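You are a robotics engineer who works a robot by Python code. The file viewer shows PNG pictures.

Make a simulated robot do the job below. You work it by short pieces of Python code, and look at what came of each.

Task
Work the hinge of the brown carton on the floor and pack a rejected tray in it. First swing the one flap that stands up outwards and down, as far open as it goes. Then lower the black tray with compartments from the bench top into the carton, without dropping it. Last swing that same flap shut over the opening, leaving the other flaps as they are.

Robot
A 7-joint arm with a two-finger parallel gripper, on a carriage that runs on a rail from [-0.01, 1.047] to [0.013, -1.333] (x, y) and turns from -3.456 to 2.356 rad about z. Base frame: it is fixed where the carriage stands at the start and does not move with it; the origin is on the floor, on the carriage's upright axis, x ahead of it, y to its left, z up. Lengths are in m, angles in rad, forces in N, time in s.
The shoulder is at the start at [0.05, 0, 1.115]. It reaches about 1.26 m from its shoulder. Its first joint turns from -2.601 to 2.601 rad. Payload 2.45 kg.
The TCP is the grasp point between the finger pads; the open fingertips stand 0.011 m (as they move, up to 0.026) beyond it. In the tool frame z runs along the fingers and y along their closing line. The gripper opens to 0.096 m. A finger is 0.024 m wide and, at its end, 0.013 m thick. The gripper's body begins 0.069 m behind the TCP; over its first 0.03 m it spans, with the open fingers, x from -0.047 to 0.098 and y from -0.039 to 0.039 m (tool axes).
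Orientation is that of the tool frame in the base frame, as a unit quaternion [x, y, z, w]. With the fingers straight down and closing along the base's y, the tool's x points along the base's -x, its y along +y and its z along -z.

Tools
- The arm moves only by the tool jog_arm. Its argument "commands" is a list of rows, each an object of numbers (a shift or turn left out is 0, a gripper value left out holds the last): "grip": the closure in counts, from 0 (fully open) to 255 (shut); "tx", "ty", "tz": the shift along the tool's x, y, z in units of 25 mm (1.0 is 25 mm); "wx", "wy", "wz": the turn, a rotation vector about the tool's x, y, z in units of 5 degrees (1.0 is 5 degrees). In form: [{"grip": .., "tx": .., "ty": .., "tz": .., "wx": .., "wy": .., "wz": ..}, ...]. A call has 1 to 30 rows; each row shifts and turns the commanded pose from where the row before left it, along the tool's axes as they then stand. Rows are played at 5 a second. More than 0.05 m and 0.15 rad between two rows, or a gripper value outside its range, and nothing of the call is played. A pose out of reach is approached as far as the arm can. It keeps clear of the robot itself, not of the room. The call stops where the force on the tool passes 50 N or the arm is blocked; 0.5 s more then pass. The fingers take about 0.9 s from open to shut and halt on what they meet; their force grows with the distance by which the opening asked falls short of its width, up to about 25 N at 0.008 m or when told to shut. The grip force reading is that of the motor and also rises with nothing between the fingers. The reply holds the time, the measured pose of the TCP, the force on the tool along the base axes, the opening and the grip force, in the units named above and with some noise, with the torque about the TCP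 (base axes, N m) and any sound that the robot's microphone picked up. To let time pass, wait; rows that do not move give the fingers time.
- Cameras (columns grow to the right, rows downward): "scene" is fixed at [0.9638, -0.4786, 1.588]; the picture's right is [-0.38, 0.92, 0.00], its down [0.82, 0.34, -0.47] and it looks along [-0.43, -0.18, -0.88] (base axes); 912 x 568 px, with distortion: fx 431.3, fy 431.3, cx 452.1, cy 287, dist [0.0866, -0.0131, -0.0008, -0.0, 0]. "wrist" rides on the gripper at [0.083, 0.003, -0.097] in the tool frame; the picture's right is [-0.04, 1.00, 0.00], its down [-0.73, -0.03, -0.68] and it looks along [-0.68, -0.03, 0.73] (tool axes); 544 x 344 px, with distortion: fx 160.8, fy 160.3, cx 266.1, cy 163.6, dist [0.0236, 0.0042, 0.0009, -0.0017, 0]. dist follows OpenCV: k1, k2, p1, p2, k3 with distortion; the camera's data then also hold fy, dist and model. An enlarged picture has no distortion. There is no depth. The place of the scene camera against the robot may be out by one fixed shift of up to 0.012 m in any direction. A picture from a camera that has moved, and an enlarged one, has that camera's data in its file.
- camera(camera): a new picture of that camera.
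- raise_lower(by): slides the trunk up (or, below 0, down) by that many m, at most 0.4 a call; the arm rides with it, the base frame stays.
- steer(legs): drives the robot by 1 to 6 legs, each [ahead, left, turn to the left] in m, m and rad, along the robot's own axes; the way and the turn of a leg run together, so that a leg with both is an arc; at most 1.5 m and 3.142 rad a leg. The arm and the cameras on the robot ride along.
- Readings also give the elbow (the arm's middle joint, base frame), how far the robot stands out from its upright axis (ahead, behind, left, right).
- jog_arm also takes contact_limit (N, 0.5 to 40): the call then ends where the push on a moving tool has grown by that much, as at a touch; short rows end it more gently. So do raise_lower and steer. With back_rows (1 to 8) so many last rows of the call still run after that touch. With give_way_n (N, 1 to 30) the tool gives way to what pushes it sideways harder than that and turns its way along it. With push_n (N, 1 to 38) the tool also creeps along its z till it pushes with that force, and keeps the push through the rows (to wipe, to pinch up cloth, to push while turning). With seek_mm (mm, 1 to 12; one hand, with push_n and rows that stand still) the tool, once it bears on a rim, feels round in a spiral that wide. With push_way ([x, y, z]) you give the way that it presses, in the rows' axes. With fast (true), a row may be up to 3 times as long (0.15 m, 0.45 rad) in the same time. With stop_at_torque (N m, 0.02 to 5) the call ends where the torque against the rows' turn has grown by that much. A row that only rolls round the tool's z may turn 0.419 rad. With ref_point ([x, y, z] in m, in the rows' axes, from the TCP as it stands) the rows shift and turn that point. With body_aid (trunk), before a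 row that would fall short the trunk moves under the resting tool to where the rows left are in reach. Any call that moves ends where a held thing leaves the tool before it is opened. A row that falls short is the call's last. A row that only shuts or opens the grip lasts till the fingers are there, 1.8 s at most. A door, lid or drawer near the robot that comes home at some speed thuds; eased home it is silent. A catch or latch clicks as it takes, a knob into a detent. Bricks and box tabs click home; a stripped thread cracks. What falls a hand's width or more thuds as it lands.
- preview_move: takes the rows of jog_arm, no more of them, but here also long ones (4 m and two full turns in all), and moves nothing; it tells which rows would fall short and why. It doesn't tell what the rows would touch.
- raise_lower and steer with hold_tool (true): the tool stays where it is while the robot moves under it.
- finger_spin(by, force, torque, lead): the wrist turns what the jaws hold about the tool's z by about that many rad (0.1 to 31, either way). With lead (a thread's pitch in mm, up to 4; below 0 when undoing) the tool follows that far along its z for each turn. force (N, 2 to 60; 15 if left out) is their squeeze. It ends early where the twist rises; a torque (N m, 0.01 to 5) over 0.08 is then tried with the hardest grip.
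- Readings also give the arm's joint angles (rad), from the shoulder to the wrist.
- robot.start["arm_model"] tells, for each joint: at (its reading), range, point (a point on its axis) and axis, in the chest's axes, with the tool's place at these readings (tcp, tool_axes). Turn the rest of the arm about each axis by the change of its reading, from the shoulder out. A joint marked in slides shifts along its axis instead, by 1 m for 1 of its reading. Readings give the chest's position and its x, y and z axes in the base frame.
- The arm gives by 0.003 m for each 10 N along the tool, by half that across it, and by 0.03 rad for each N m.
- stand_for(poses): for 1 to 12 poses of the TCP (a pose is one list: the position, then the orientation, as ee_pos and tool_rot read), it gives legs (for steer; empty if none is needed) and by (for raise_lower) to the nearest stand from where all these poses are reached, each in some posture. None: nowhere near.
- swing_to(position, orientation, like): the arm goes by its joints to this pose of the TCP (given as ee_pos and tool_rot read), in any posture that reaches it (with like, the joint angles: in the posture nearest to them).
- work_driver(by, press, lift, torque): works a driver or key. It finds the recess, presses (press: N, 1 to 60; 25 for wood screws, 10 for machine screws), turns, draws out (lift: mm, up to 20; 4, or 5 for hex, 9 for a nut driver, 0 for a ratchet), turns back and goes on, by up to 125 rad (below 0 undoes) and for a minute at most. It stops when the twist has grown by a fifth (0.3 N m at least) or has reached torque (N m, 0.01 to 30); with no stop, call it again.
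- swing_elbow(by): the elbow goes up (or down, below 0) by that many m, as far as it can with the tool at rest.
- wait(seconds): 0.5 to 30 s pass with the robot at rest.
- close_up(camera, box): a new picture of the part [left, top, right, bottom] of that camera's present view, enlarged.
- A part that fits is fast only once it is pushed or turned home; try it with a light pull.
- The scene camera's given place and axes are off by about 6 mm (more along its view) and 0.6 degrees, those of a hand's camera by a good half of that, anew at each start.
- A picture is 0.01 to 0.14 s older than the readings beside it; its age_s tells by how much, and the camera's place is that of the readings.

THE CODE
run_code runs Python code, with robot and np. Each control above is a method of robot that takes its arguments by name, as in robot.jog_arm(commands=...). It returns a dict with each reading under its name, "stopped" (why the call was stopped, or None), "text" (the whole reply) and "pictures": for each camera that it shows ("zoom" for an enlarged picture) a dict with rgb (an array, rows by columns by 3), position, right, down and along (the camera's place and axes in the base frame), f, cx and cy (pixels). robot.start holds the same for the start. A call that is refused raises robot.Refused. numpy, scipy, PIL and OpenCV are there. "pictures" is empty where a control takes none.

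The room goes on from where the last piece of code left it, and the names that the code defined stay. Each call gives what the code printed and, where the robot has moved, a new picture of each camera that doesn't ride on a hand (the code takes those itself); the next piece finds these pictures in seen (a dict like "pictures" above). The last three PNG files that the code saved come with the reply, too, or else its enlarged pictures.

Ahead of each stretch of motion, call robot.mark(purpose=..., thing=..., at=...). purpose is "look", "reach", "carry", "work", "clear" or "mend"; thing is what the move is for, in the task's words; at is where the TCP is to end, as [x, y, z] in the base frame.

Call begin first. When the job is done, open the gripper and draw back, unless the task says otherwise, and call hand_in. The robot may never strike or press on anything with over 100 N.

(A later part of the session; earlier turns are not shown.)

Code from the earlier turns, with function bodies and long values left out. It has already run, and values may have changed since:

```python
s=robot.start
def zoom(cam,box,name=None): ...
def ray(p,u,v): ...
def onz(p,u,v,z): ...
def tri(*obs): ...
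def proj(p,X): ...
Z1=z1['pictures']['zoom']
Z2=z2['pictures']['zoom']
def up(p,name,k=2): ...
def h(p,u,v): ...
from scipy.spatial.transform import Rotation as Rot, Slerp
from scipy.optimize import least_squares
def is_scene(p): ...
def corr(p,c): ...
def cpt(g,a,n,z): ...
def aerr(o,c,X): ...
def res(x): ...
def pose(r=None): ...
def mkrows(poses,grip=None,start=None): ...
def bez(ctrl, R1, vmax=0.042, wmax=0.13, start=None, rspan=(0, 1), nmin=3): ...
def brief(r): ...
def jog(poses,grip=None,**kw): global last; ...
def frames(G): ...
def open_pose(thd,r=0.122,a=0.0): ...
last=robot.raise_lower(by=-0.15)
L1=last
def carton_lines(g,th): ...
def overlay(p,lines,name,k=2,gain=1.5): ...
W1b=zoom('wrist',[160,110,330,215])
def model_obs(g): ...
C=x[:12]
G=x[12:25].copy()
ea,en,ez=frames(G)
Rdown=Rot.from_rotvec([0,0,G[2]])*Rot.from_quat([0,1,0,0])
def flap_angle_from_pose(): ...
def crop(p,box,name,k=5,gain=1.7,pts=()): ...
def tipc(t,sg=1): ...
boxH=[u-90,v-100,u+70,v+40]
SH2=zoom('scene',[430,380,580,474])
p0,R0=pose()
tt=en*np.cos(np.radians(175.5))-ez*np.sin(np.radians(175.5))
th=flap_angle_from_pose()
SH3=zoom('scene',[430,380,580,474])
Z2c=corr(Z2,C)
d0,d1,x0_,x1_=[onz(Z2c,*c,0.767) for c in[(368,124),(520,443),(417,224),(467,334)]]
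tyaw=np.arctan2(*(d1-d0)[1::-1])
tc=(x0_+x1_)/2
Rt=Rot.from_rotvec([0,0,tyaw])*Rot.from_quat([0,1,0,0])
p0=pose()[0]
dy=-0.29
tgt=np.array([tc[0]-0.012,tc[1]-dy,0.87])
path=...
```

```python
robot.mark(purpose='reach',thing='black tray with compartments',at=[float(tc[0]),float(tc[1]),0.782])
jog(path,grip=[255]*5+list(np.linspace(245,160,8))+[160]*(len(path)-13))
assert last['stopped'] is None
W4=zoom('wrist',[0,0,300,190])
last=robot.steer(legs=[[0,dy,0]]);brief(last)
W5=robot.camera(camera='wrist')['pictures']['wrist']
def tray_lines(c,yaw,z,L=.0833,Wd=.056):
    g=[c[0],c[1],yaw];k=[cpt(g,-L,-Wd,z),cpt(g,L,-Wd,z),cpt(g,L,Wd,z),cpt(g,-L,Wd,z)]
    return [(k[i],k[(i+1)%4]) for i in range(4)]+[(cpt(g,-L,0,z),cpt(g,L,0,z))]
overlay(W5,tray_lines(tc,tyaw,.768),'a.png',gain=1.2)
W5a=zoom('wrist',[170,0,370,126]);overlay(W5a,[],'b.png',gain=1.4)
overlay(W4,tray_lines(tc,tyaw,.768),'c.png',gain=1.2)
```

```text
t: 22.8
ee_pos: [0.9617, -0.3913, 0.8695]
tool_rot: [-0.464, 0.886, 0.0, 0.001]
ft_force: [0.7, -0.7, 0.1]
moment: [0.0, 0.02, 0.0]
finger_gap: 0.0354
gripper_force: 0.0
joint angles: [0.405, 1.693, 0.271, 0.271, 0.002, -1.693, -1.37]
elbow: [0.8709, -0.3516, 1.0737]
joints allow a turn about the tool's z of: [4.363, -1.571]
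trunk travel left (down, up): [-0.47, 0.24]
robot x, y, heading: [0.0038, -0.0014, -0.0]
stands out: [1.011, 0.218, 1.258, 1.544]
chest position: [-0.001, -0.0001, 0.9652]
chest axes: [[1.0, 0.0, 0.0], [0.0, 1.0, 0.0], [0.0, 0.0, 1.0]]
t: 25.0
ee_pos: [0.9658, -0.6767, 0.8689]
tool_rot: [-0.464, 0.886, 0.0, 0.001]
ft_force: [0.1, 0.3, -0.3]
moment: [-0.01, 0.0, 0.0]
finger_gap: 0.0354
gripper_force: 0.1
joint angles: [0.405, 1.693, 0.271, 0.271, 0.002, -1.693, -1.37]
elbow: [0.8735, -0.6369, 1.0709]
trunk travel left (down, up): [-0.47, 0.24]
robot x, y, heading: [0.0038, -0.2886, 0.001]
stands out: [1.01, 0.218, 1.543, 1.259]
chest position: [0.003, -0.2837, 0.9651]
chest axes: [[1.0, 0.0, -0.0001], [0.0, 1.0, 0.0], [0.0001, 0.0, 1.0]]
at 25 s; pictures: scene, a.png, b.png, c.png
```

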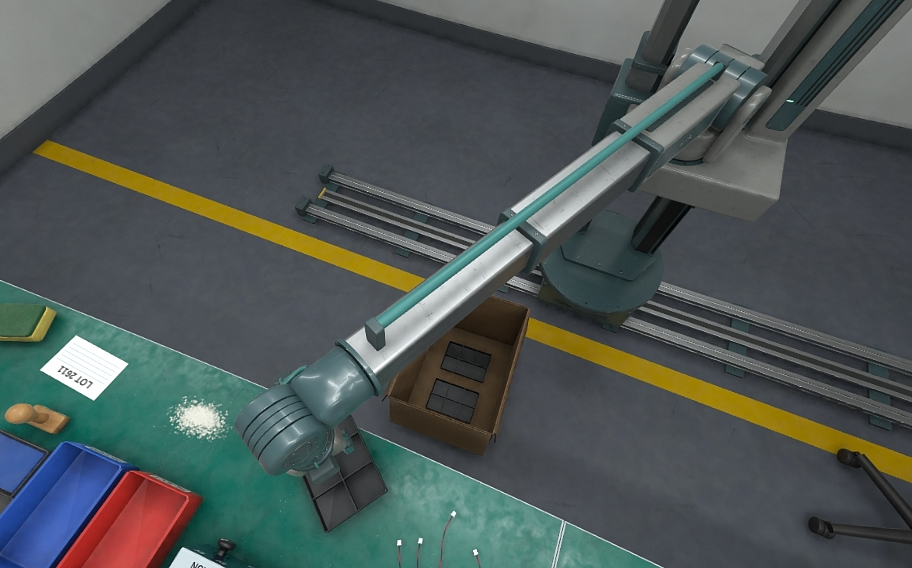

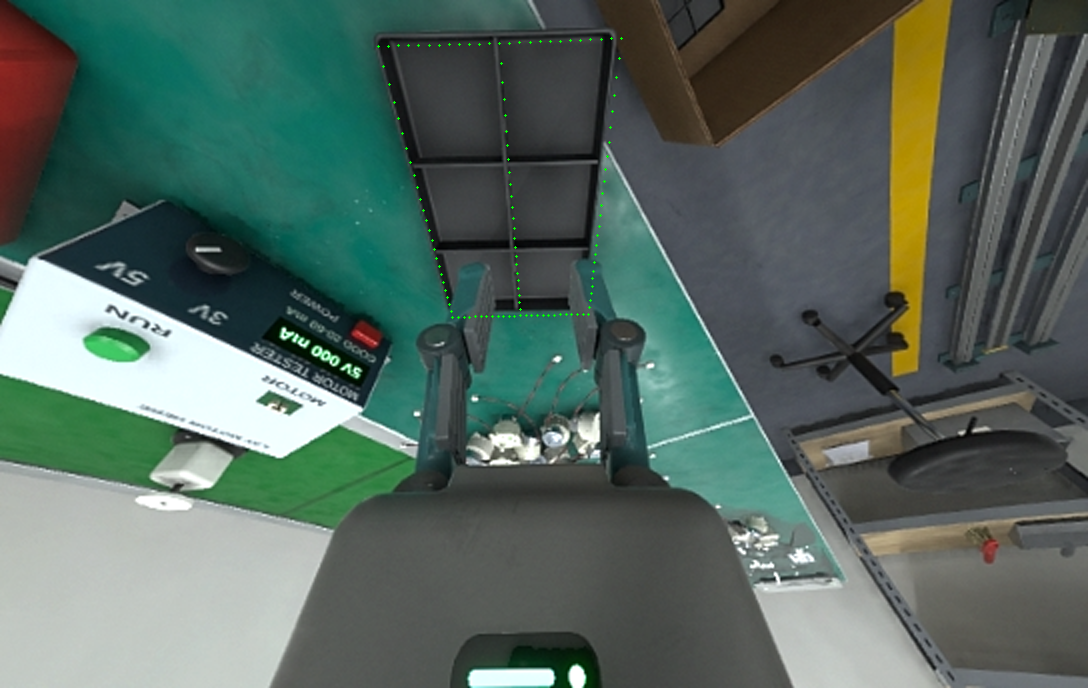

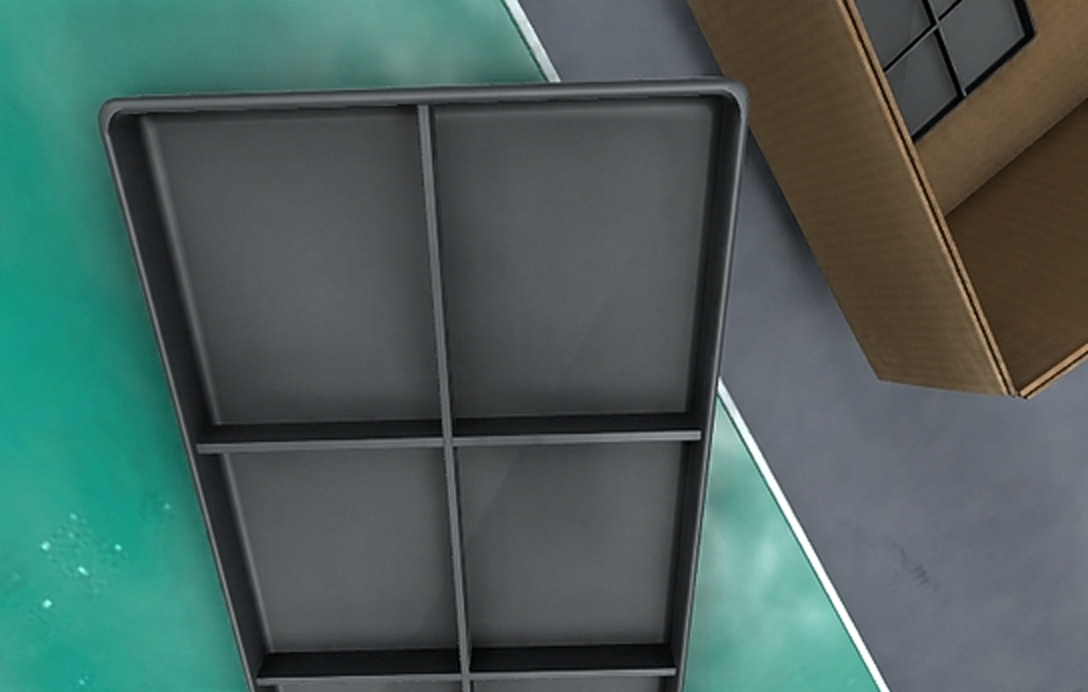

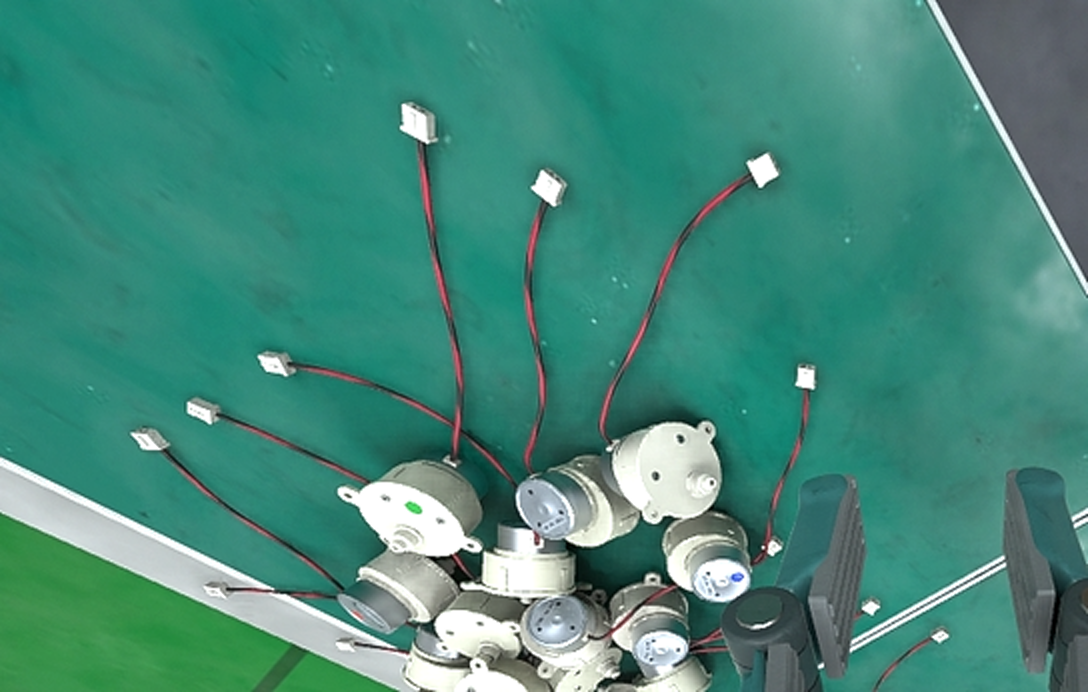

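```python
Wc=corr(W5a,C)
def hc(p,u,v): return (corr(p,C),(u-.5)/2,(v-.5)/2)
for a,b in [((417,224),(447,441)),((467,334),(464,677)),((368,124),(423,106)),((308,288),(700,435)),((520,161),(197,448))]:
    print(tri((Z2c,*a),hc(W5a,*b)), onz(*hc(W5a,*b),0.764))
for z in(0.76,0.764,0.768):
    print(z,np.linalg.norm(onz(*hc(W5a,99,120),z)-onz(*hc(W5a,749,100),z)),np.linalg.norm(onz(*hc(W5a,447,441),z)-onz(*hc(W5a,464,677),z)))
# divider height from its visible face
top=onz(*hc(W5a,560,671),0.764)
for z in np.arange(0.748,0.759,0.002): print(z,(onz(*hc(W5a,560,644),z)-top)@[np.cos(tyaw),np.sin(tyaw),0])
# fingertip reach in the tool frame
def intool(p,r,u,v,xt):
    o,d=ray(*hc(p,u,v));P,R=pose(r);o=R.inv().apply(o-P);d=R.inv().apply(d);return o+d*(xt-o[0])/d[0]
print(intool(W1b,L1,668,143,.011),intool(W1b,L1,549,383,.016),intool(W1b,L1,788,376,.016),intool(W1b,L1,577,190,.011),intool(W1b,L1,764,185,.011))
print(intool(W5,last,486,263,.011),intool(W5,last,573,261,.011))
print(np.array(W5['position']),np.array(W5a['position']))
```

```text
(array([ 0.9604, -0.7065,  0.7586]), [0.001, 0.001]) [ 0.96  -0.708  0.764]
(array([ 0.9928, -0.6605,  0.7621]), [0.0009, 0.0009]) [ 0.9929 -0.6617  0.764 ]
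(array([ 0.929 , -0.752 ,  0.7561]), [0.0004, 0.0004]) [ 0.9287 -0.752   0.764 ]
(array([ 0.9569, -0.7072,  0.8596]), [0.0427, 0.0427]) [ 0.9157 -0.6766  0.764 ]
(array([ 0.943 , -0.6996,  0.8411]), [0.049, 0.049]) [ 1.0043 -0.7391  0.764 ]
0.76 0.11546660952519729 0.0578695755269264
0.764 0.11325445854264607 0.05676088931116133
0.768 0.11104230756009488 0.05565220309539632
0.748 0.0007865458549486458
0.75 -0.0002573848405756431
0.752 -0.0013013155360999955
0.754 -0.0023452462316241934
0.756 -0.0033891769271485457
0.758 -0.004433107622672744
[ 0.011  -0.0012  0.0228] [ 0.016  -0.0126 -0.0285] [ 0.016   0.0105 -0.0283] [ 0.011  -0.0129  0.012 ] [0.011  0.0111 0.012 ]
[ 0.011  -0.0187  0.026 ] [0.011  0.0203 0.0255]
[ 0.9141 -0.7424  0.9647] [ 0.9141 -0.7424  0.9647]
at 25 s; pictures: none, as the robot has not moved
```

```python
tc=np.array([0.9764,-0.6846,0.764]);tyaw=np.arctan2(0.0903,0.0642);Rt=Rot.from_rotvec([0,0,tyaw])*Rot.from_quat([0,1,0,0])
path=bez([np.r_[tc[:2],0.84],np.r_[tc[:2],0.797]],Rt,vmax=0.022)
jog(path,grip=np.linspace(170,205,len(path)))
jog([(np.r_[tc[:2],z],Rt) for z in(0.793,0.789,0.785,0.783,0.781,0.7795,0.778,0.7765,0.775)],contact_limit=3)
W6=zoom('wrist',[170,60,370,186]);overlay(W6,[],'a.png',gain=1.5)
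```

```text
t: 26.7
ee_pos: [0.9752, -0.6853, 0.7975]
tool_rot: [-0.46, 0.888, 0.001, 0.001]
ft_force: [-0.3, 0.7, -0.1]
moment: [0.0, 0.0, 0.01]
finger_gap: 0.0187
gripper_force: 0.1
joint angles: [0.408, 1.62, 0.274, 0.274, 0.002, -1.621, -1.365]
elbow: [0.8824, -0.6423, 1.0142]
joints allow a turn about the tool's z of: [4.363, -1.571]
trunk travel left (down, up): [-0.47, 0.24]
robot x, y, heading: [0.0038, -0.2891, 0.001]
stands out: [1.021, 0.219, 1.544, 1.259]
chest position: [0.0029, -0.2842, 0.9651]
chest axes: [[1.0, 0.0, 0.0], [0.0, 1.0, 0.0], [0.0, 0.0, 1.0]]
t: 29.1
ee_pos: [0.9761, -0.682, 0.7803]
tool_rot: [-0.457, 0.889, 0.0, 0.001]
ft_force: [0.5, 0.0, 0.7]
moment: [-0.02, 0.0, 0.0]
finger_gap: 0.0187
gripper_force: 0.0
joint angles: [0.407, 1.602, 0.272, 0.272, 0.002, -1.604, -1.354]
elbow: [0.8811, -0.6458, 0.9956]
joints allow a turn about the tool's z of: [4.363, -1.571]
trunk travel left (down, up): [-0.47, 0.24]
robot x, y, heading: [0.0038, -0.2891, 0.001]
stands out: [1.022, 0.219, 1.544, 1.259]
chest position: [0.0029, -0.2842, 0.965]
chest axes: [[1.0, 0.0, 0.0], [0.0, 1.0, 0.0], [0.0, 0.0, 1.0]]
stopped in row 9: the force on the tool changed by as much as was asked; the commanded pose now lies on the row's line, as far along as the tool got
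at 29 s; pictures: scene, a.png
```

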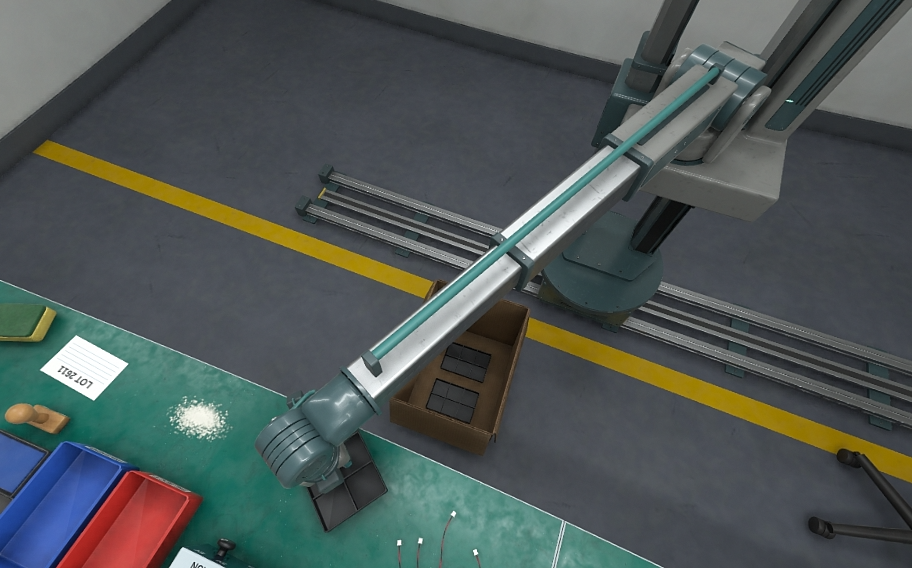

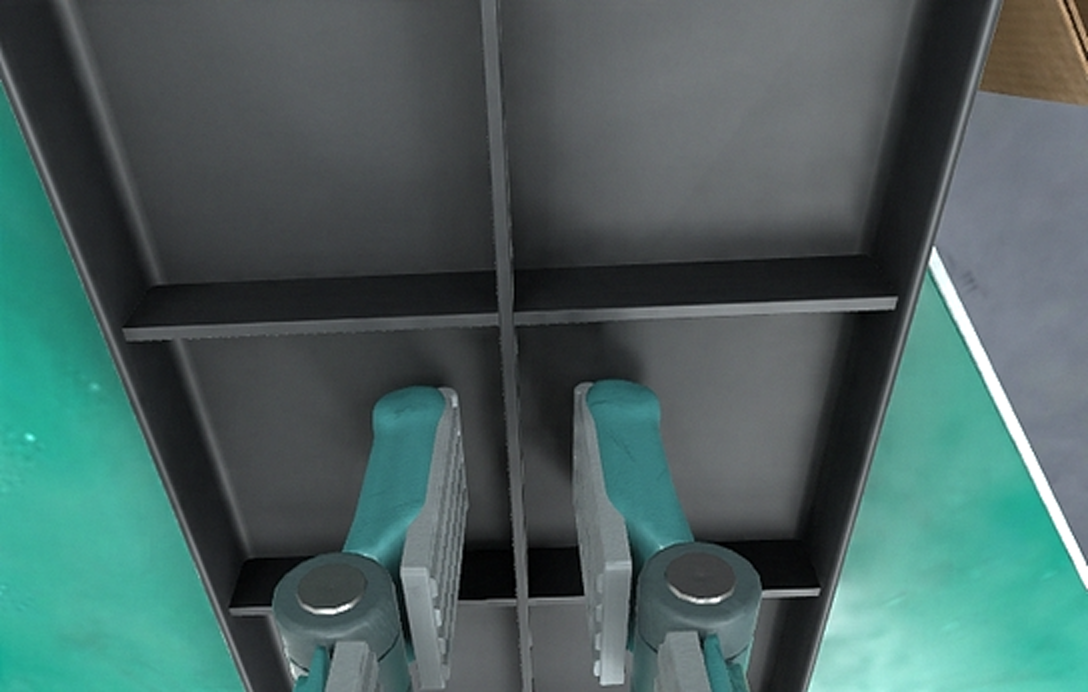

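```python
last=robot.jog_arm(commands=[{'grip':255,'tz':0.02},{'grip':255},{'grip':255}]);brief(last)
Lg=last
W7=zoom('wrist',[120,0,420,280]);overlay(W7,[],'a.png',gain=1.5)
print(last['finger_gap'])
if last['finger_gap']>0.0006:
    robot.mark(purpose='carry',thing='black tray with compartments',at=[0.568,-0.6,0.052])
    p0,R0=pose()
    jog([(p0+np.array(d),R0) for d in([0,0,.004],[0,0,.013],[-.001,0,.026],[-.004,.001,.038],[-.007,.002,.045])])
    W8=zoom('wrist',[120,0,420,280]);overlay(W8,[],'b.png',gain=1.5)
```

```text
t: 30.2
ee_pos: [0.9766, -0.683, 0.7795]
tool_rot: [-0.457, 0.889, 0.0, 0.0]
ft_force: [-0.3, 0.5, 0.5]
mean force: [-0.04, 0.07, 0.82]
moment: [0.0, 0.0, -0.05]
finger_gap: 0.0019
gripper_force: 21.2
joint angles: [0.407, 1.602, 0.272, 0.272, 0.0, -1.604, -1.354]
elbow: [0.8847, -0.6436, 0.9915]
joints allow a turn about the tool's z of: [4.363, -1.571]
trunk travel left (down, up): [-0.47, 0.24]
robot x, y, heading: [0.0038, -0.2891, 0.001]
stands out: [1.022, 0.218, 1.544, 1.259]
chest position: [0.0028, -0.2842, 0.9651]
chest axes: [[1.0, 0.0, 0.0001], [0.0, 1.0, 0.0], [-0.0001, 0.0, 1.0]]
0.0019
t: 31.7
ee_pos: [0.9694, -0.6808, 0.8247]
tool_rot: [-0.457, 0.889, 0.0, 0.001]
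ft_force: [0.7, 0.3, -0.8]
moment: [-0.04, -0.02, -0.02]
finger_gap: 0.0019
gripper_force: 21.2
joint angles: [0.408, 1.648, 0.271, 0.271, 0.002, -1.648, -1.354]
elbow: [0.8791, -0.64, 1.0342]
joints allow a turn about the tool's z of: [4.363, -1.571]
trunk travel left (down, up): [-0.47, 0.24]
robot x, y, heading: [0.0038, -0.2891, 0.001]
stands out: [1.016, 0.219, 1.544, 1.259]
chest position: [0.0026, -0.2863, 0.9656]
chest axes: [[1.0, 0.0, -0.0001], [0.0, 1.0, 0.0], [0.0001, 0.0, 1.0]]
at 32 s; pictures: scene, a.png, b.png
```

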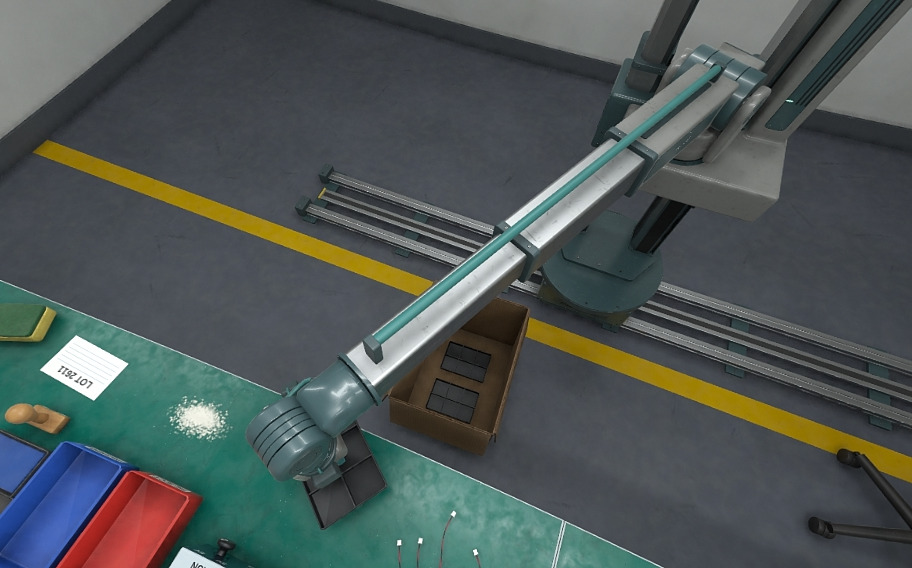

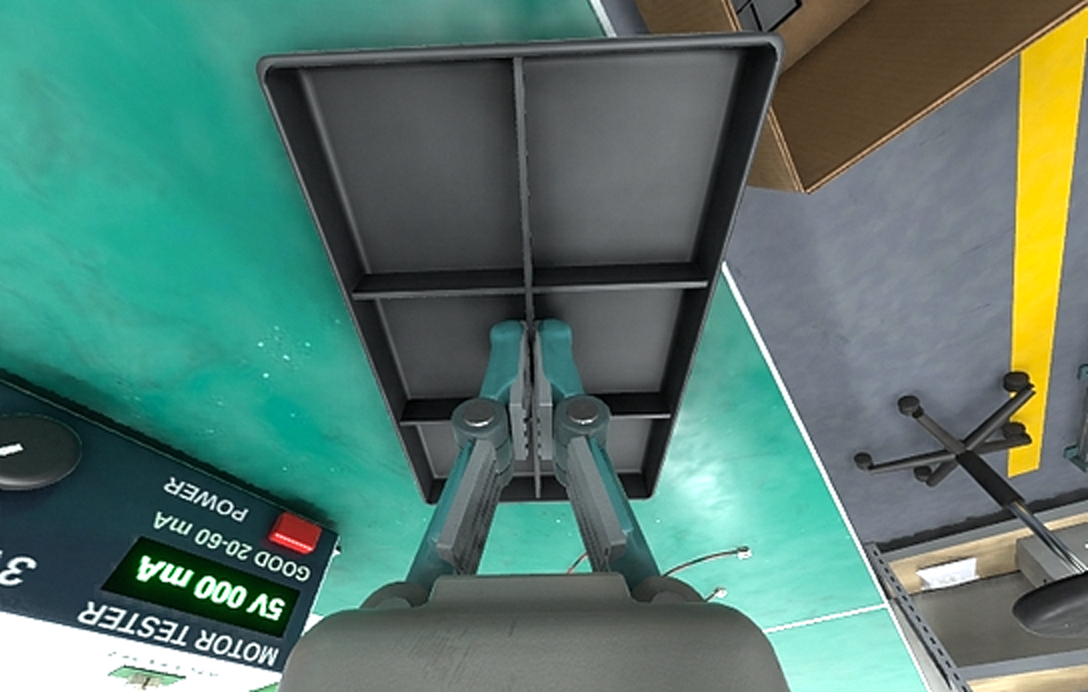

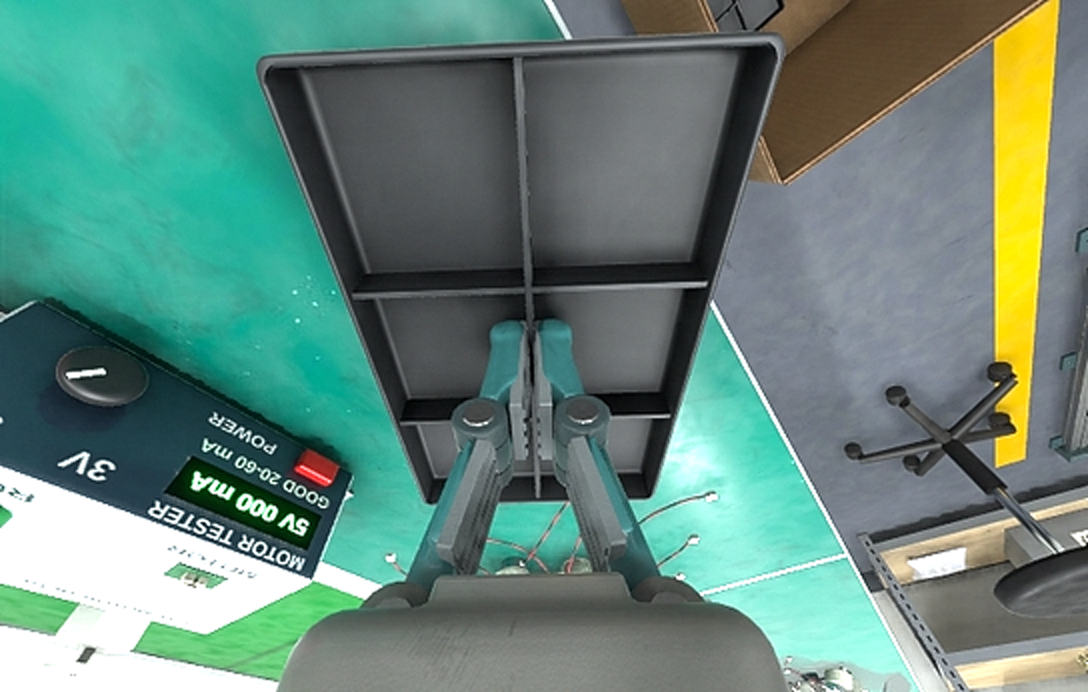

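```python
Z1c=corr(Z1,C)
t2=np.array([onz(Z1c,*c,0.022) for c in[(429,223),(544,260),(520,337),(402,297)]]);t1=np.array([onz(Z1c,*c,0.022) for c in[(392,325),(510,365),(484,448),(362,405)]])
cc=np.r_[G[:2],0]
for t in(t1,t2): print((t-cc)@ea,(t-cc)@en)
pc=(t1.mean(0)+t2.mean(0))/2;print(pc)
assert np.linalg.norm(pc[:2]-G[:2])<0.02
path=bez([np.array([0.72,-0.63,0.88]),np.r_[pc[:2],0.80],np.r_[pc[:2],0.48]],Rdown,vmax=0.036,rspan=(0.1,0.85))
print(np.array([p for p,_ in path])[:10])
robot.mark(purpose='carry',thing='black tray with compartments',at=[float(pc[0]),float(pc[1]),0.05])
jog(path)
assert last['stopped'] is None and last['finger_gap']>0.001
last=robot.raise_lower(by=-0.19);brief(last)
W9=robot.camera(camera='wrist')['pictures']['wrist'];overlay(W9,carton_lines(G,np.radians(175)),'a.png')
SJ=zoom('scene',[370,220,620,470],'b.png')
print(robot.preview_move(commands=mkrows([(np.r_[pc[:2],z],Rdown) for z in(0.1,0.06,0.045,0.03)]))['text'])
```

```text
[0.0217 0.0205 0.132  0.1329] [-0.0824  0.082   0.0824 -0.0829]
[-0.1301 -0.1318 -0.0193 -0.0187] [-0.0833  0.0827  0.0833 -0.0829]
[ 0.5658 -0.5997  0.022 ]
[[ 0.9563 -0.6781  0.8275]
 [ 0.9299 -0.6728  0.8324]
 [ 0.8968 -0.666   0.8372]
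 [ 0.8634 -0.6593  0.8401]
 [ 0.8299 -0.6525  0.8408]
 [ 0.7964 -0.6457  0.8387]
 [ 0.7634 -0.6391  0.8333]
 [ 0.7311 -0.6326  0.824 ]
 [ 0.7005 -0.6265  0.8102]
 [ 0.6723 -0.6208  0.7917]]
t: 36.3
ee_pos: [0.5654, -0.6013, 0.4803]
tool_rot: [-0.033, 0.999, -0.001, -0.002]
ft_force: [0.1, 0.4, -0.3]
moment: [0.01, 0.0, 0.01]
finger_gap: 0.0019
gripper_force: 21.2
joint angles: [0.55, 1.154, 0.099, 0.099, -0.002, -1.157, -0.616]
elbow: [0.4876, -0.5537, 0.7343]
joints allow a turn about the tool's z of: [3.491, -2.269]
trunk travel left (down, up): [-0.47, 0.24]
robot x, y, heading: [0.0038, -0.2891, 0.001]
stands out: [0.615, 0.219, 1.544, 1.259]
chest position: [0.0025, -0.2863, 0.9656]
chest axes: [[1.0, 0.0, 0.0], [0.0, 1.0, 0.0], [0.0, 0.0, 1.0]]
t: 39.2
ee_pos: [0.5662, -0.5995, 0.292]
tool_rot: [-0.033, 0.999, -0.001, -0.003]
ft_force: [0.2, 0.4, 0.3]
moment: [-0.03, -0.01, 0.01]
finger_gap: 0.0019
gripper_force: 21.7
joint angles: [0.55, 1.159, 0.099, 0.099, -0.003, -1.162, -0.614]
elbow: [0.489, -0.5511, 0.5459]
trunk travel left (down, up): [-0.28, 0.43]
robot x, y, heading: [0.0038, -0.2891, 0.001]
stands out: [0.616, 0.218, 1.544, 1.259]
chest position: [0.0028, -0.2848, 0.773]
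chest axes: [[1.0, 0.0, 0.0], [0.0, 1.0, 0.0], [0.0, 0.0, 1.0]]
every row is in reach
at 39 s; pictures: scene, a.png, b.png
```

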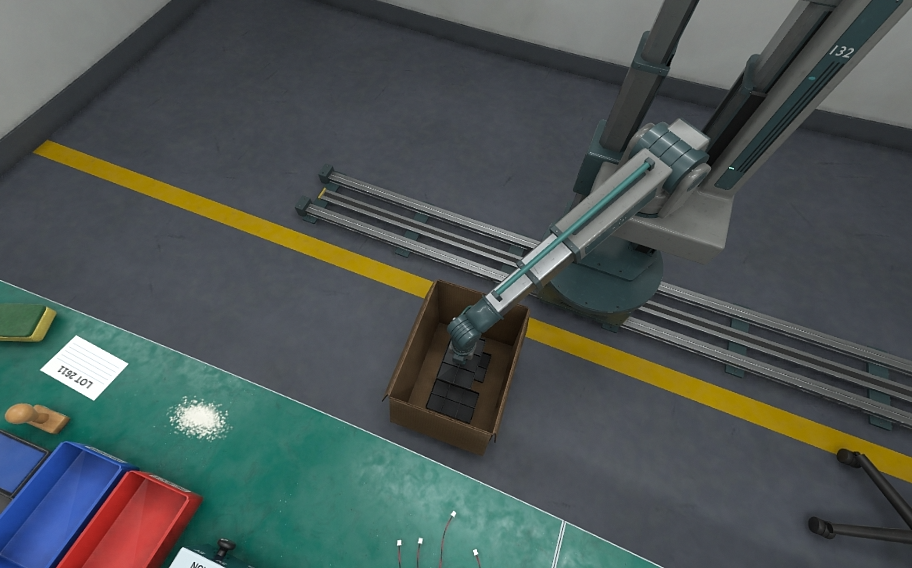

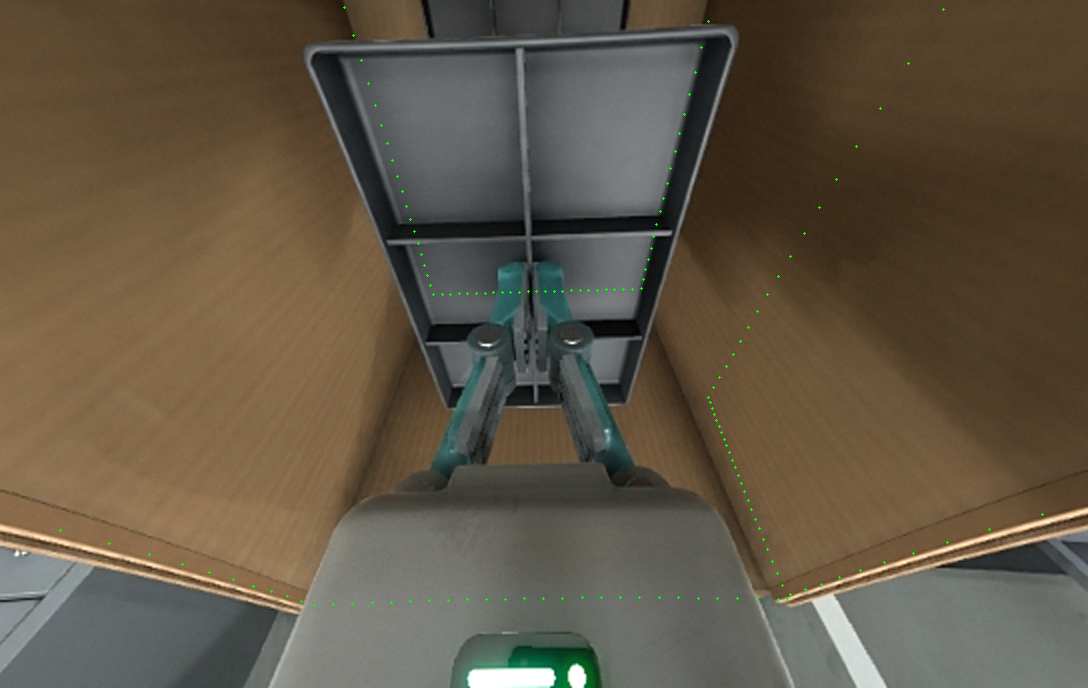

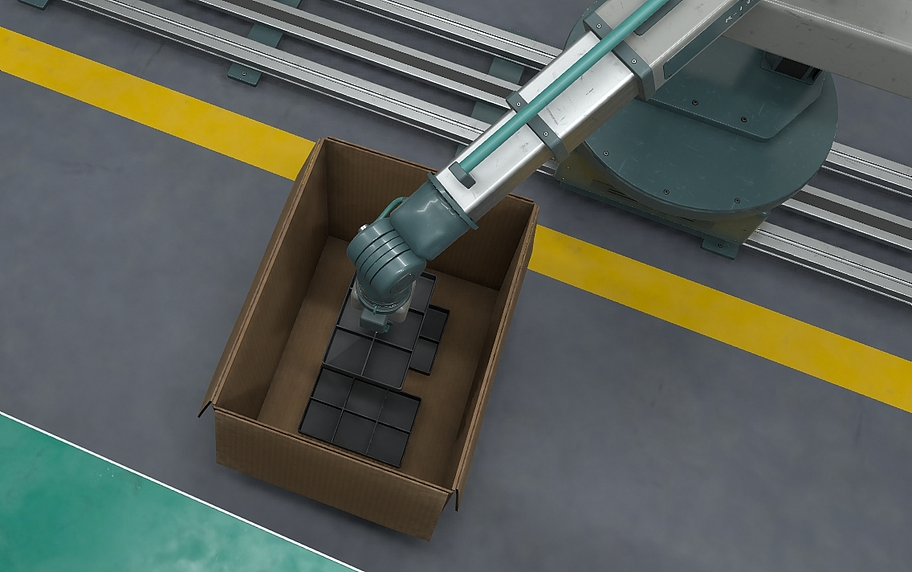

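```python
jog(bez([np.r_[pc[:2],0.07]],Rdown,vmax=0.03))
assert last['stopped'] is None and last['finger_gap']>0.001
jog([(np.r_[pc[:2],z],Rdown) for z in [0.066,0.062,0.058]+list(np.arange(0.0555,0.028,-0.002))],contact_limit=2.5)
W10=robot.camera(camera='wrist')['pictures']['wrist'];overlay(W10,[],'a.png')
SJ=zoom('scene',[370,260,570,470],'b.png')
```

```text
t: 41.8
ee_pos: [0.5661, -0.5999, 0.0691]
tool_rot: [-0.033, 0.999, -0.001, -0.003]
ft_force: [0.5, -0.1, -0.9]
moment: [0.01, -0.02, -0.02]
finger_gap: 0.0019
gripper_force: 21.3
joint angles: [0.55, 0.892, 0.157, 0.157, -0.003, -0.895, -0.614]
elbow: [0.498, -0.5594, 0.3482]
joints allow a turn about the tool's z of: [3.491, -2.269]
trunk travel left (down, up): [-0.28, 0.43]
robot x, y, heading: [0.0038, -0.2891, 0.001]
stands out: [0.615, 0.218, 1.544, 1.259]
chest position: [0.0028, -0.2848, 0.773]
chest axes: [[1.0, 0.0, 0.0], [0.0, 1.0, 0.0], [0.0, 0.0, 1.0]]
t: 43.9
ee_pos: [0.5668, -0.6012, 0.0519]
tool_rot: [-0.033, 0.999, 0.003, 0.001]
ft_force: [0.2, 0.0, 0.0]
moment: [0.0, 0.03, 0.01]
finger_gap: 0.0019
gripper_force: 20.7
joint angles: [0.553, 0.874, 0.162, 0.162, 0.005, -0.873, -0.623]
elbow: [0.4998, -0.5621, 0.3319]
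joints allow a turn about the tool's z of: [3.491, -2.269]
trunk travel left (down, up): [-0.278, 0.432]
robot x, y, heading: [0.0038, -0.2891, 0.001]
stands out: [0.614, 0.218, 1.544, 1.259]
chest position: [0.0028, -0.2847, 0.7729]
chest axes: [[1.0, 0.0, 0.0], [0.0, 1.0, 0.0], [0.0, 0.0, 1.0]]
stopped in row 8: the force on the tool changed by as much as was asked; the commanded pose now lies on the row's line, as far along as the tool got
at 44 s; pictures: scene, a.png, b.png
```

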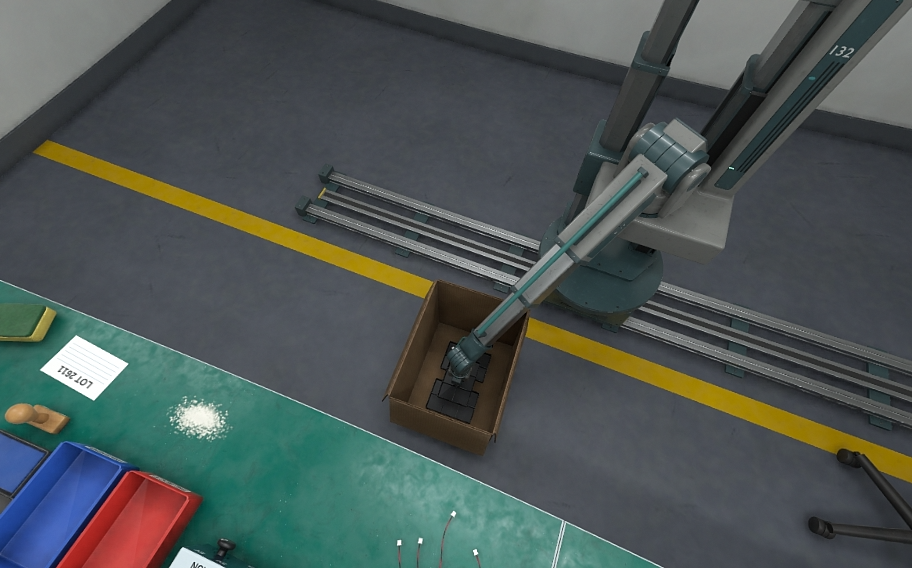

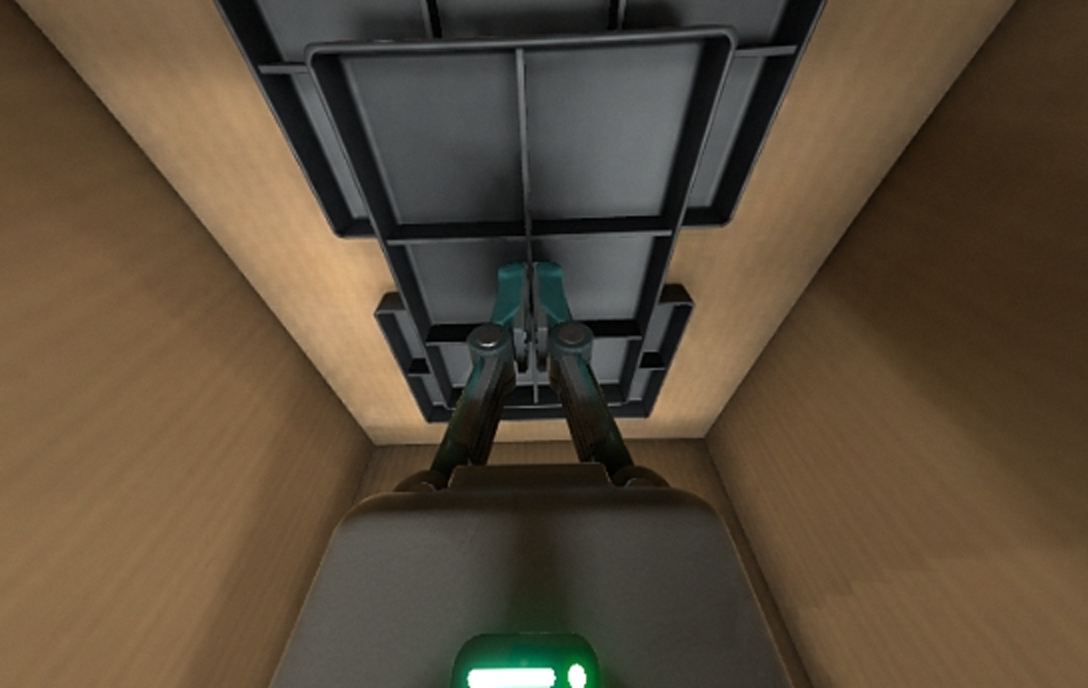

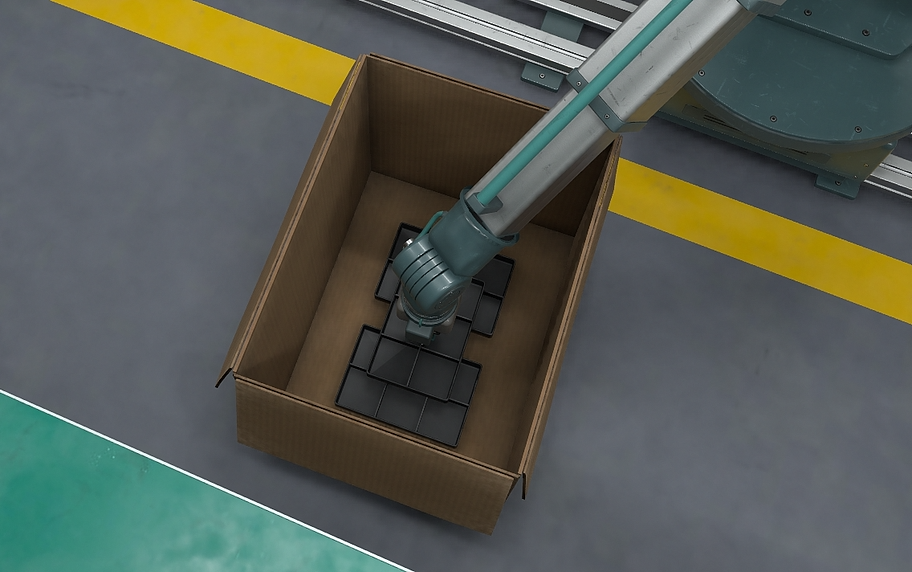

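```python
out=np.array([0.49,-0.555,0.48])
robot.mark(purpose='clear',thing='black tray with compartments',at=out.tolist())
p0,R0=pose()
st=(p0+[0,0,0.008],R0)
path=[(p0,R0),st]+bez([p0+[0,0,0.25],p0+[0,0,0.40],out],Rdown,start=st)
gr=[214,214,214,214,214]+list(np.linspace(200,100,6));gr+=[100]*(len(path)-len(gr))
rows=mkrows(path,gr);rows[0]={'grip':214}
last=robot.jog_arm(commands=rows);brief(last)
W11=robot.camera(camera='wrist')['pictures']['wrist'];overlay(W11,carton_lines(G,np.radians(175)),'a.png')
SK=zoom('scene',[370,260,570,470]);overlay(SK,carton_lines(G,np.radians(175)),'b.png',k=1)
```

```text
t: 47.9
ee_pos: [0.4859, -0.5524, 0.4787]
tool_rot: [-0.028, 1.0, -0.001, 0.003]
ft_force: [0.3, -0.4, -0.8]
moment: [0.0, 0.01, 0.02]
finger_gap: 0.0584
gripper_force: 0.1
joint angles: [0.553, 1.419, 0.026, 0.026, 0.002, -1.412, -0.613]
elbow: [0.4025, -0.4971, 0.7076]
joints allow a turn about the tool's z of: [3.491, -2.269]
trunk travel left (down, up): [-0.278, 0.432]
robot x, y, heading: [0.0064, -0.2859, 0.001]
stands out: [0.534, 0.219, 1.544, 1.259]
chest position: [0.0028, -0.2848, 0.773]
chest axes: [[1.0, 0.0, 0.0], [0.0, 1.0, 0.0], [0.0, 0.0, 1.0]]
at 48 s; pictures: scene, a.png, b.png
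```

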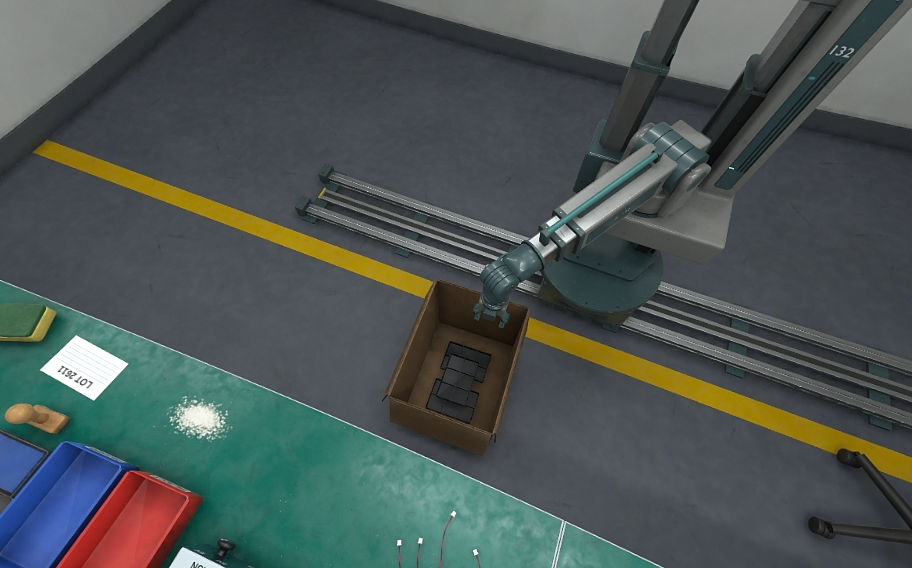

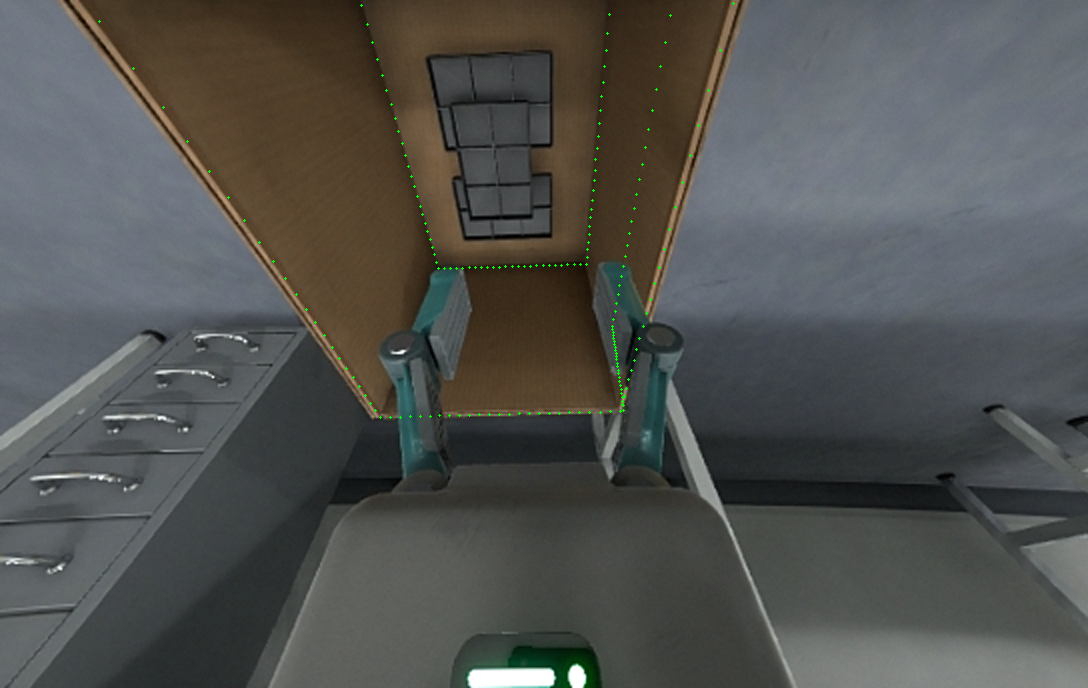

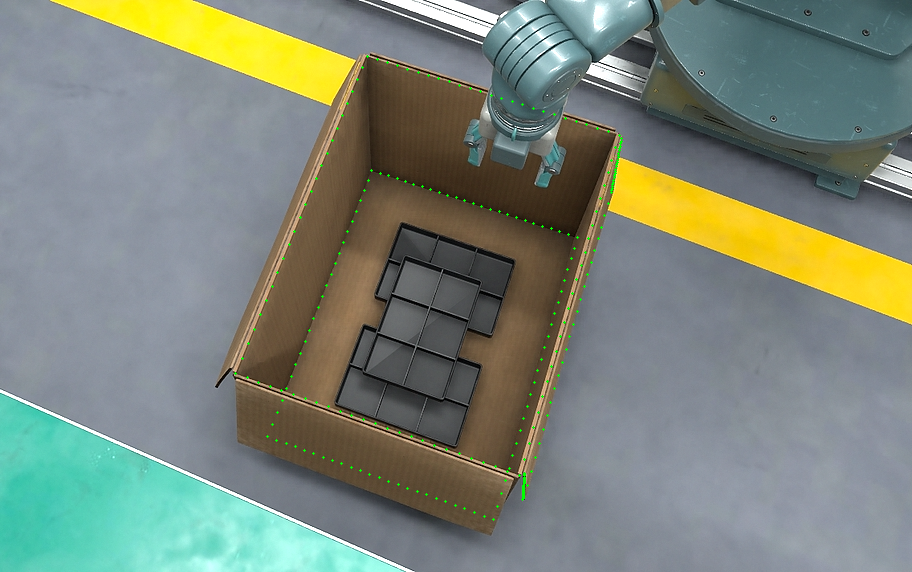

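```python
G[:2]-=0.001*en[:2]
am=s['arm_model']
def fk(q,chest):
    p=np.array(am['tcp']);M=Rot.from_matrix(np.array(am['tool_axes']).T)
    for i in range(6,-1,-1):
        d=q[i]-am['at'][i];ax=np.array(am['axis'][i]);ax/=np.linalg.norm(ax)
        if am['slides'][i]: p=p+ax*d
        else:
            r=Rot.from_rotvec(ax*d);o=np.array(am['point'][i]);p=o+r.apply(p-o);M=r*M
    return p+chest,M
def ik(p,R,q0,chest):
    def f(q):
        a,b=fk(q,chest);return np.r_[a-p,0.3*(R.inv()*b).as_rotvec(),q[2]-q[3]]
    return least_squares(f,q0).x
def Rhook(pitch=8,roll=135):
    t=np.radians(roll);xt=en*np.sin(t)+ez*np.cos(t)
    return Rot.from_rotvec(-en*np.radians(pitch))*Rot.from_matrix(np.stack([xt,np.cross(ea,xt),ea],1))
gap=0.0584;Vt=np.array([-0.012,-gap/2,0.015])
def vpose(a,n,z,R): return cpt(G,a,n,z)-R.apply(Vt),R
def toC(P): 
    P=np.atleast_2d(P)-np.r_[G[:2],0];return np.stack([P@ea,P@en,P[:,2]],1)
import itertools
def boxpts(x,y,z,n=4): return np.array(list(itertools.product(np.linspace(*x,n),np.linspace(*y,n),np.linspace(*z,n))))
parts={'F1':boxpts((-.012,.012),(-gap/2-.013,-gap/2),(-.019,.0235)),'F2':boxpts((-.012,.012),(gap/2,gap/2+.013),(-.019,.0235)),
'K1':boxpts((-.016,.016),(-gap/2-.0205,-gap/2),(-.069,-.019)),'K2':boxpts((-.016,.016),(gap/2,gap/2+.0205),(-.069,-.019)),
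'body':boxpts((-.05,.10),(-.04,.04),(-.12,-.069),6),'wrist':boxpts((-.05,.05),(-.05,.05),(-.26,-.12))}
def clear(p,R,lo=(-.227,-.2,0),hi=(.24,.176,.36)):
    X=toC(p+R.apply(np.vstack(list(parts.values()))));return np.linalg.norm(np.maximum(0,np.maximum(lo-X,X-hi)),axis=1).min()
preH=vpose(-0.174,0.180,0.178,Rhook())
path=bez([cpt(G,-0.2,0.30,0.50),cpt(G,-0.21,0.34,0.17),preH[0]],preH[1],rspan=(0.0,0.85),wmax=0.14)
chest=np.array([-0.003,0.28,0.773]);q=np.array(last['joint angles']);q=ik(*pose(),q,chest);print(q)
for p,R in path:
    q=ik(p,R,q,chest);print(toC(p)[0],q,round(clear(p,R),3))
for t,pi in((150,8),(135,8),(120,8),(90,4),(45,0),(0,-5),(-45,-12),(-90,-15)):
    p,R=vpose(-0.172,0.157+0.135*np.sin(np.radians(t)),0.355+0.135*np.cos(np.radians(t)),Rhook(pi));q=ik(p,R,q,chest);print(t,q,np.degrees(q[1])-90)
```

```text
[ 1.0866  1.4884  0.2416  0.2416  0.0044 -1.4839 -1.1431]
[-0.0813  0.0642  0.4794] [ 1.099   1.4877  0.2353  0.2353  0.0552 -1.4821 -1.1432] 0.095
[-0.0924  0.0863  0.4795] [ 1.1247  1.4828  0.2227  0.2227  0.1568 -1.4771 -1.1449] 0.092
[-0.1061  0.1138  0.4766] [ 1.1581  1.4696  0.2072  0.2072  0.284  -1.4683 -1.151 ] 0.086
[-0.1195  0.1409  0.4702] [ 1.1927  1.4473  0.1925  0.1925  0.4114 -1.4571 -1.163 ] 0.077
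[-0.1325  0.167   0.4599] [ 1.228   1.4153  0.1789  0.1789  0.5393 -1.4445 -1.1824] 0.064
[-0.1446  0.1916  0.4458] [ 1.2633  1.373   0.1672  0.1672  0.6675 -1.4324 -1.2104] 0.048
[-0.1559  0.2142  0.4279] [ 1.2977  1.3209  0.158   0.158   0.7959 -1.423  -1.2471] 0.03
[-0.166   0.2341  0.4067] [ 1.3303  1.2602  0.1519  0.1519  0.9241 -1.4193 -1.2915] 0.029
[-0.1748  0.2512  0.3825] [ 1.3601  1.1929  0.1494  0.1494  1.0512 -1.4238 -1.3408] 0.029
[-0.1823  0.2649  0.3558] [ 1.3862  1.1219  0.1506  0.1506  1.1765 -1.4381 -1.3915] 0.031
[-0.1885  0.2749  0.3273] [ 1.4075  1.0501  0.1558  0.1558  1.299  -1.4628 -1.4391] 0.032
[-0.1932  0.281   0.2974] [ 1.4231  0.9805  0.1648  0.1648  1.4189 -1.497  -1.4794] 0.044
[-0.1965  0.2822  0.2667] [ 1.4324  0.9163  0.1775  0.1775  1.537  -1.5385 -1.5086] 0.051
[-0.1982  0.2772  0.2364] [ 1.4347  0.8606  0.1935  0.1935  1.655  -1.5841 -1.5235] 0.053
[-0.1978  0.2636  0.2088] [ 1.4326  0.8304  0.2105  0.2105  1.7231 -1.6111 -1.528 ] 0.041
[-0.1949  0.2393  0.1907] [ 1.431   0.8338  0.2256  0.2256  1.7243 -1.6094 -1.5247] 0.017
[-0.192   0.2193  0.1873] [ 1.4291  0.8457  0.2343  0.2343  1.726  -1.6062 -1.5132] 0.0
[-0.1905  0.2091  0.188 ] [ 1.4281  0.8535  0.2379  0.2379  1.727  -1.6042 -1.5056] 0.0
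150 [ 1.4199  0.8723  0.2016  0.2016  1.7328 -1.595  -1.488 ] -40.01864135172496
135 [ 1.4161  0.8706  0.184   0.184   1.7352 -1.5924 -1.4903] -40.12104803083869
120 [ 1.4129  0.8801  0.1668  0.1668  1.7374 -1.5885 -1.4812] -39.57159664308226
90 [ 1.4115  0.9529  0.1342  0.1342  1.6824 -1.5344 -1.4087] -35.40191569594686
45 [ 1.4169  1.115   0.1225  0.1225  1.61   -1.4908 -1.2428] -26.112521960344885
0 [ 1.4259  1.2394  0.1551  0.1551  1.5139 -1.4669 -1.1105] -18.98958550177079
-45 [ 1.4284  1.2624  0.2024  0.2024  1.3931 -1.435  -1.0736] -17.667165968686376
-90 [ 1.428   1.1895  0.2352  0.2352  1.3538 -1.4038 -1.1383] -21.846482061978236
at 48 s; pictures: none, as the robot has not moved
```

```python
robot.mark(purpose='reach',thing='opened flap of the brown carton',at=preH[0].tolist())
last=robot.steer(legs=[[0,0.595,0]],hold_tool=True);brief(last)
path=bez([cpt(G,-0.205,0.31,0.52),cpt(G,-0.21,0.34,0.18),preH[0]],preH[1],rspan=(0.0,0.85),wmax=0.14)
print(min(clear(*p) for p in path[:-4]),len(path))
sw=[vpose(-0.172,0.157+0.14*np.sin(np.radians(t)),0.355+0.14*np.cos(np.radians(t)),Rhook(pi)) for t,pi in((175,8),(150,8),(135,8),(120,8),(90,4),(45,0),(0,-5),(-45,-12),(-90,-15))]
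print(robot.preview_move(commands=mkrows(path+sw))['text'])
```

```text
t: 60.5
ee_pos: [0.4853, -0.5465, 0.4782]
tool_rot: [-0.028, 1.0, 0.0, 0.003]
ft_force: [-0.3, 0.0, 0.4]
moment: [0.01, 0.0, 0.01]
finger_gap: 0.0584
gripper_force: 0.0
joint angles: [1.101, 1.491, 0.255, 0.255, 0.003, -1.487, -1.159]
elbow: [0.4392, -0.4563, 0.7037]
trunk travel left (down, up): [-0.278, 0.432]
robot x, y, heading: [-0.0011, 0.3158, 0.002]
stands out: [0.538, 0.219, 0.942, 1.86]
chest position: [-0.0029, 0.3165, 0.7728]
chest axes: [[1.0, -0.0015, 0.0], [0.0015, 1.0, 0.0], [0.0, 0.0, 1.0]]
0.038760413262281176 18
every row is in reach
at 60 s; pictures: scene
```

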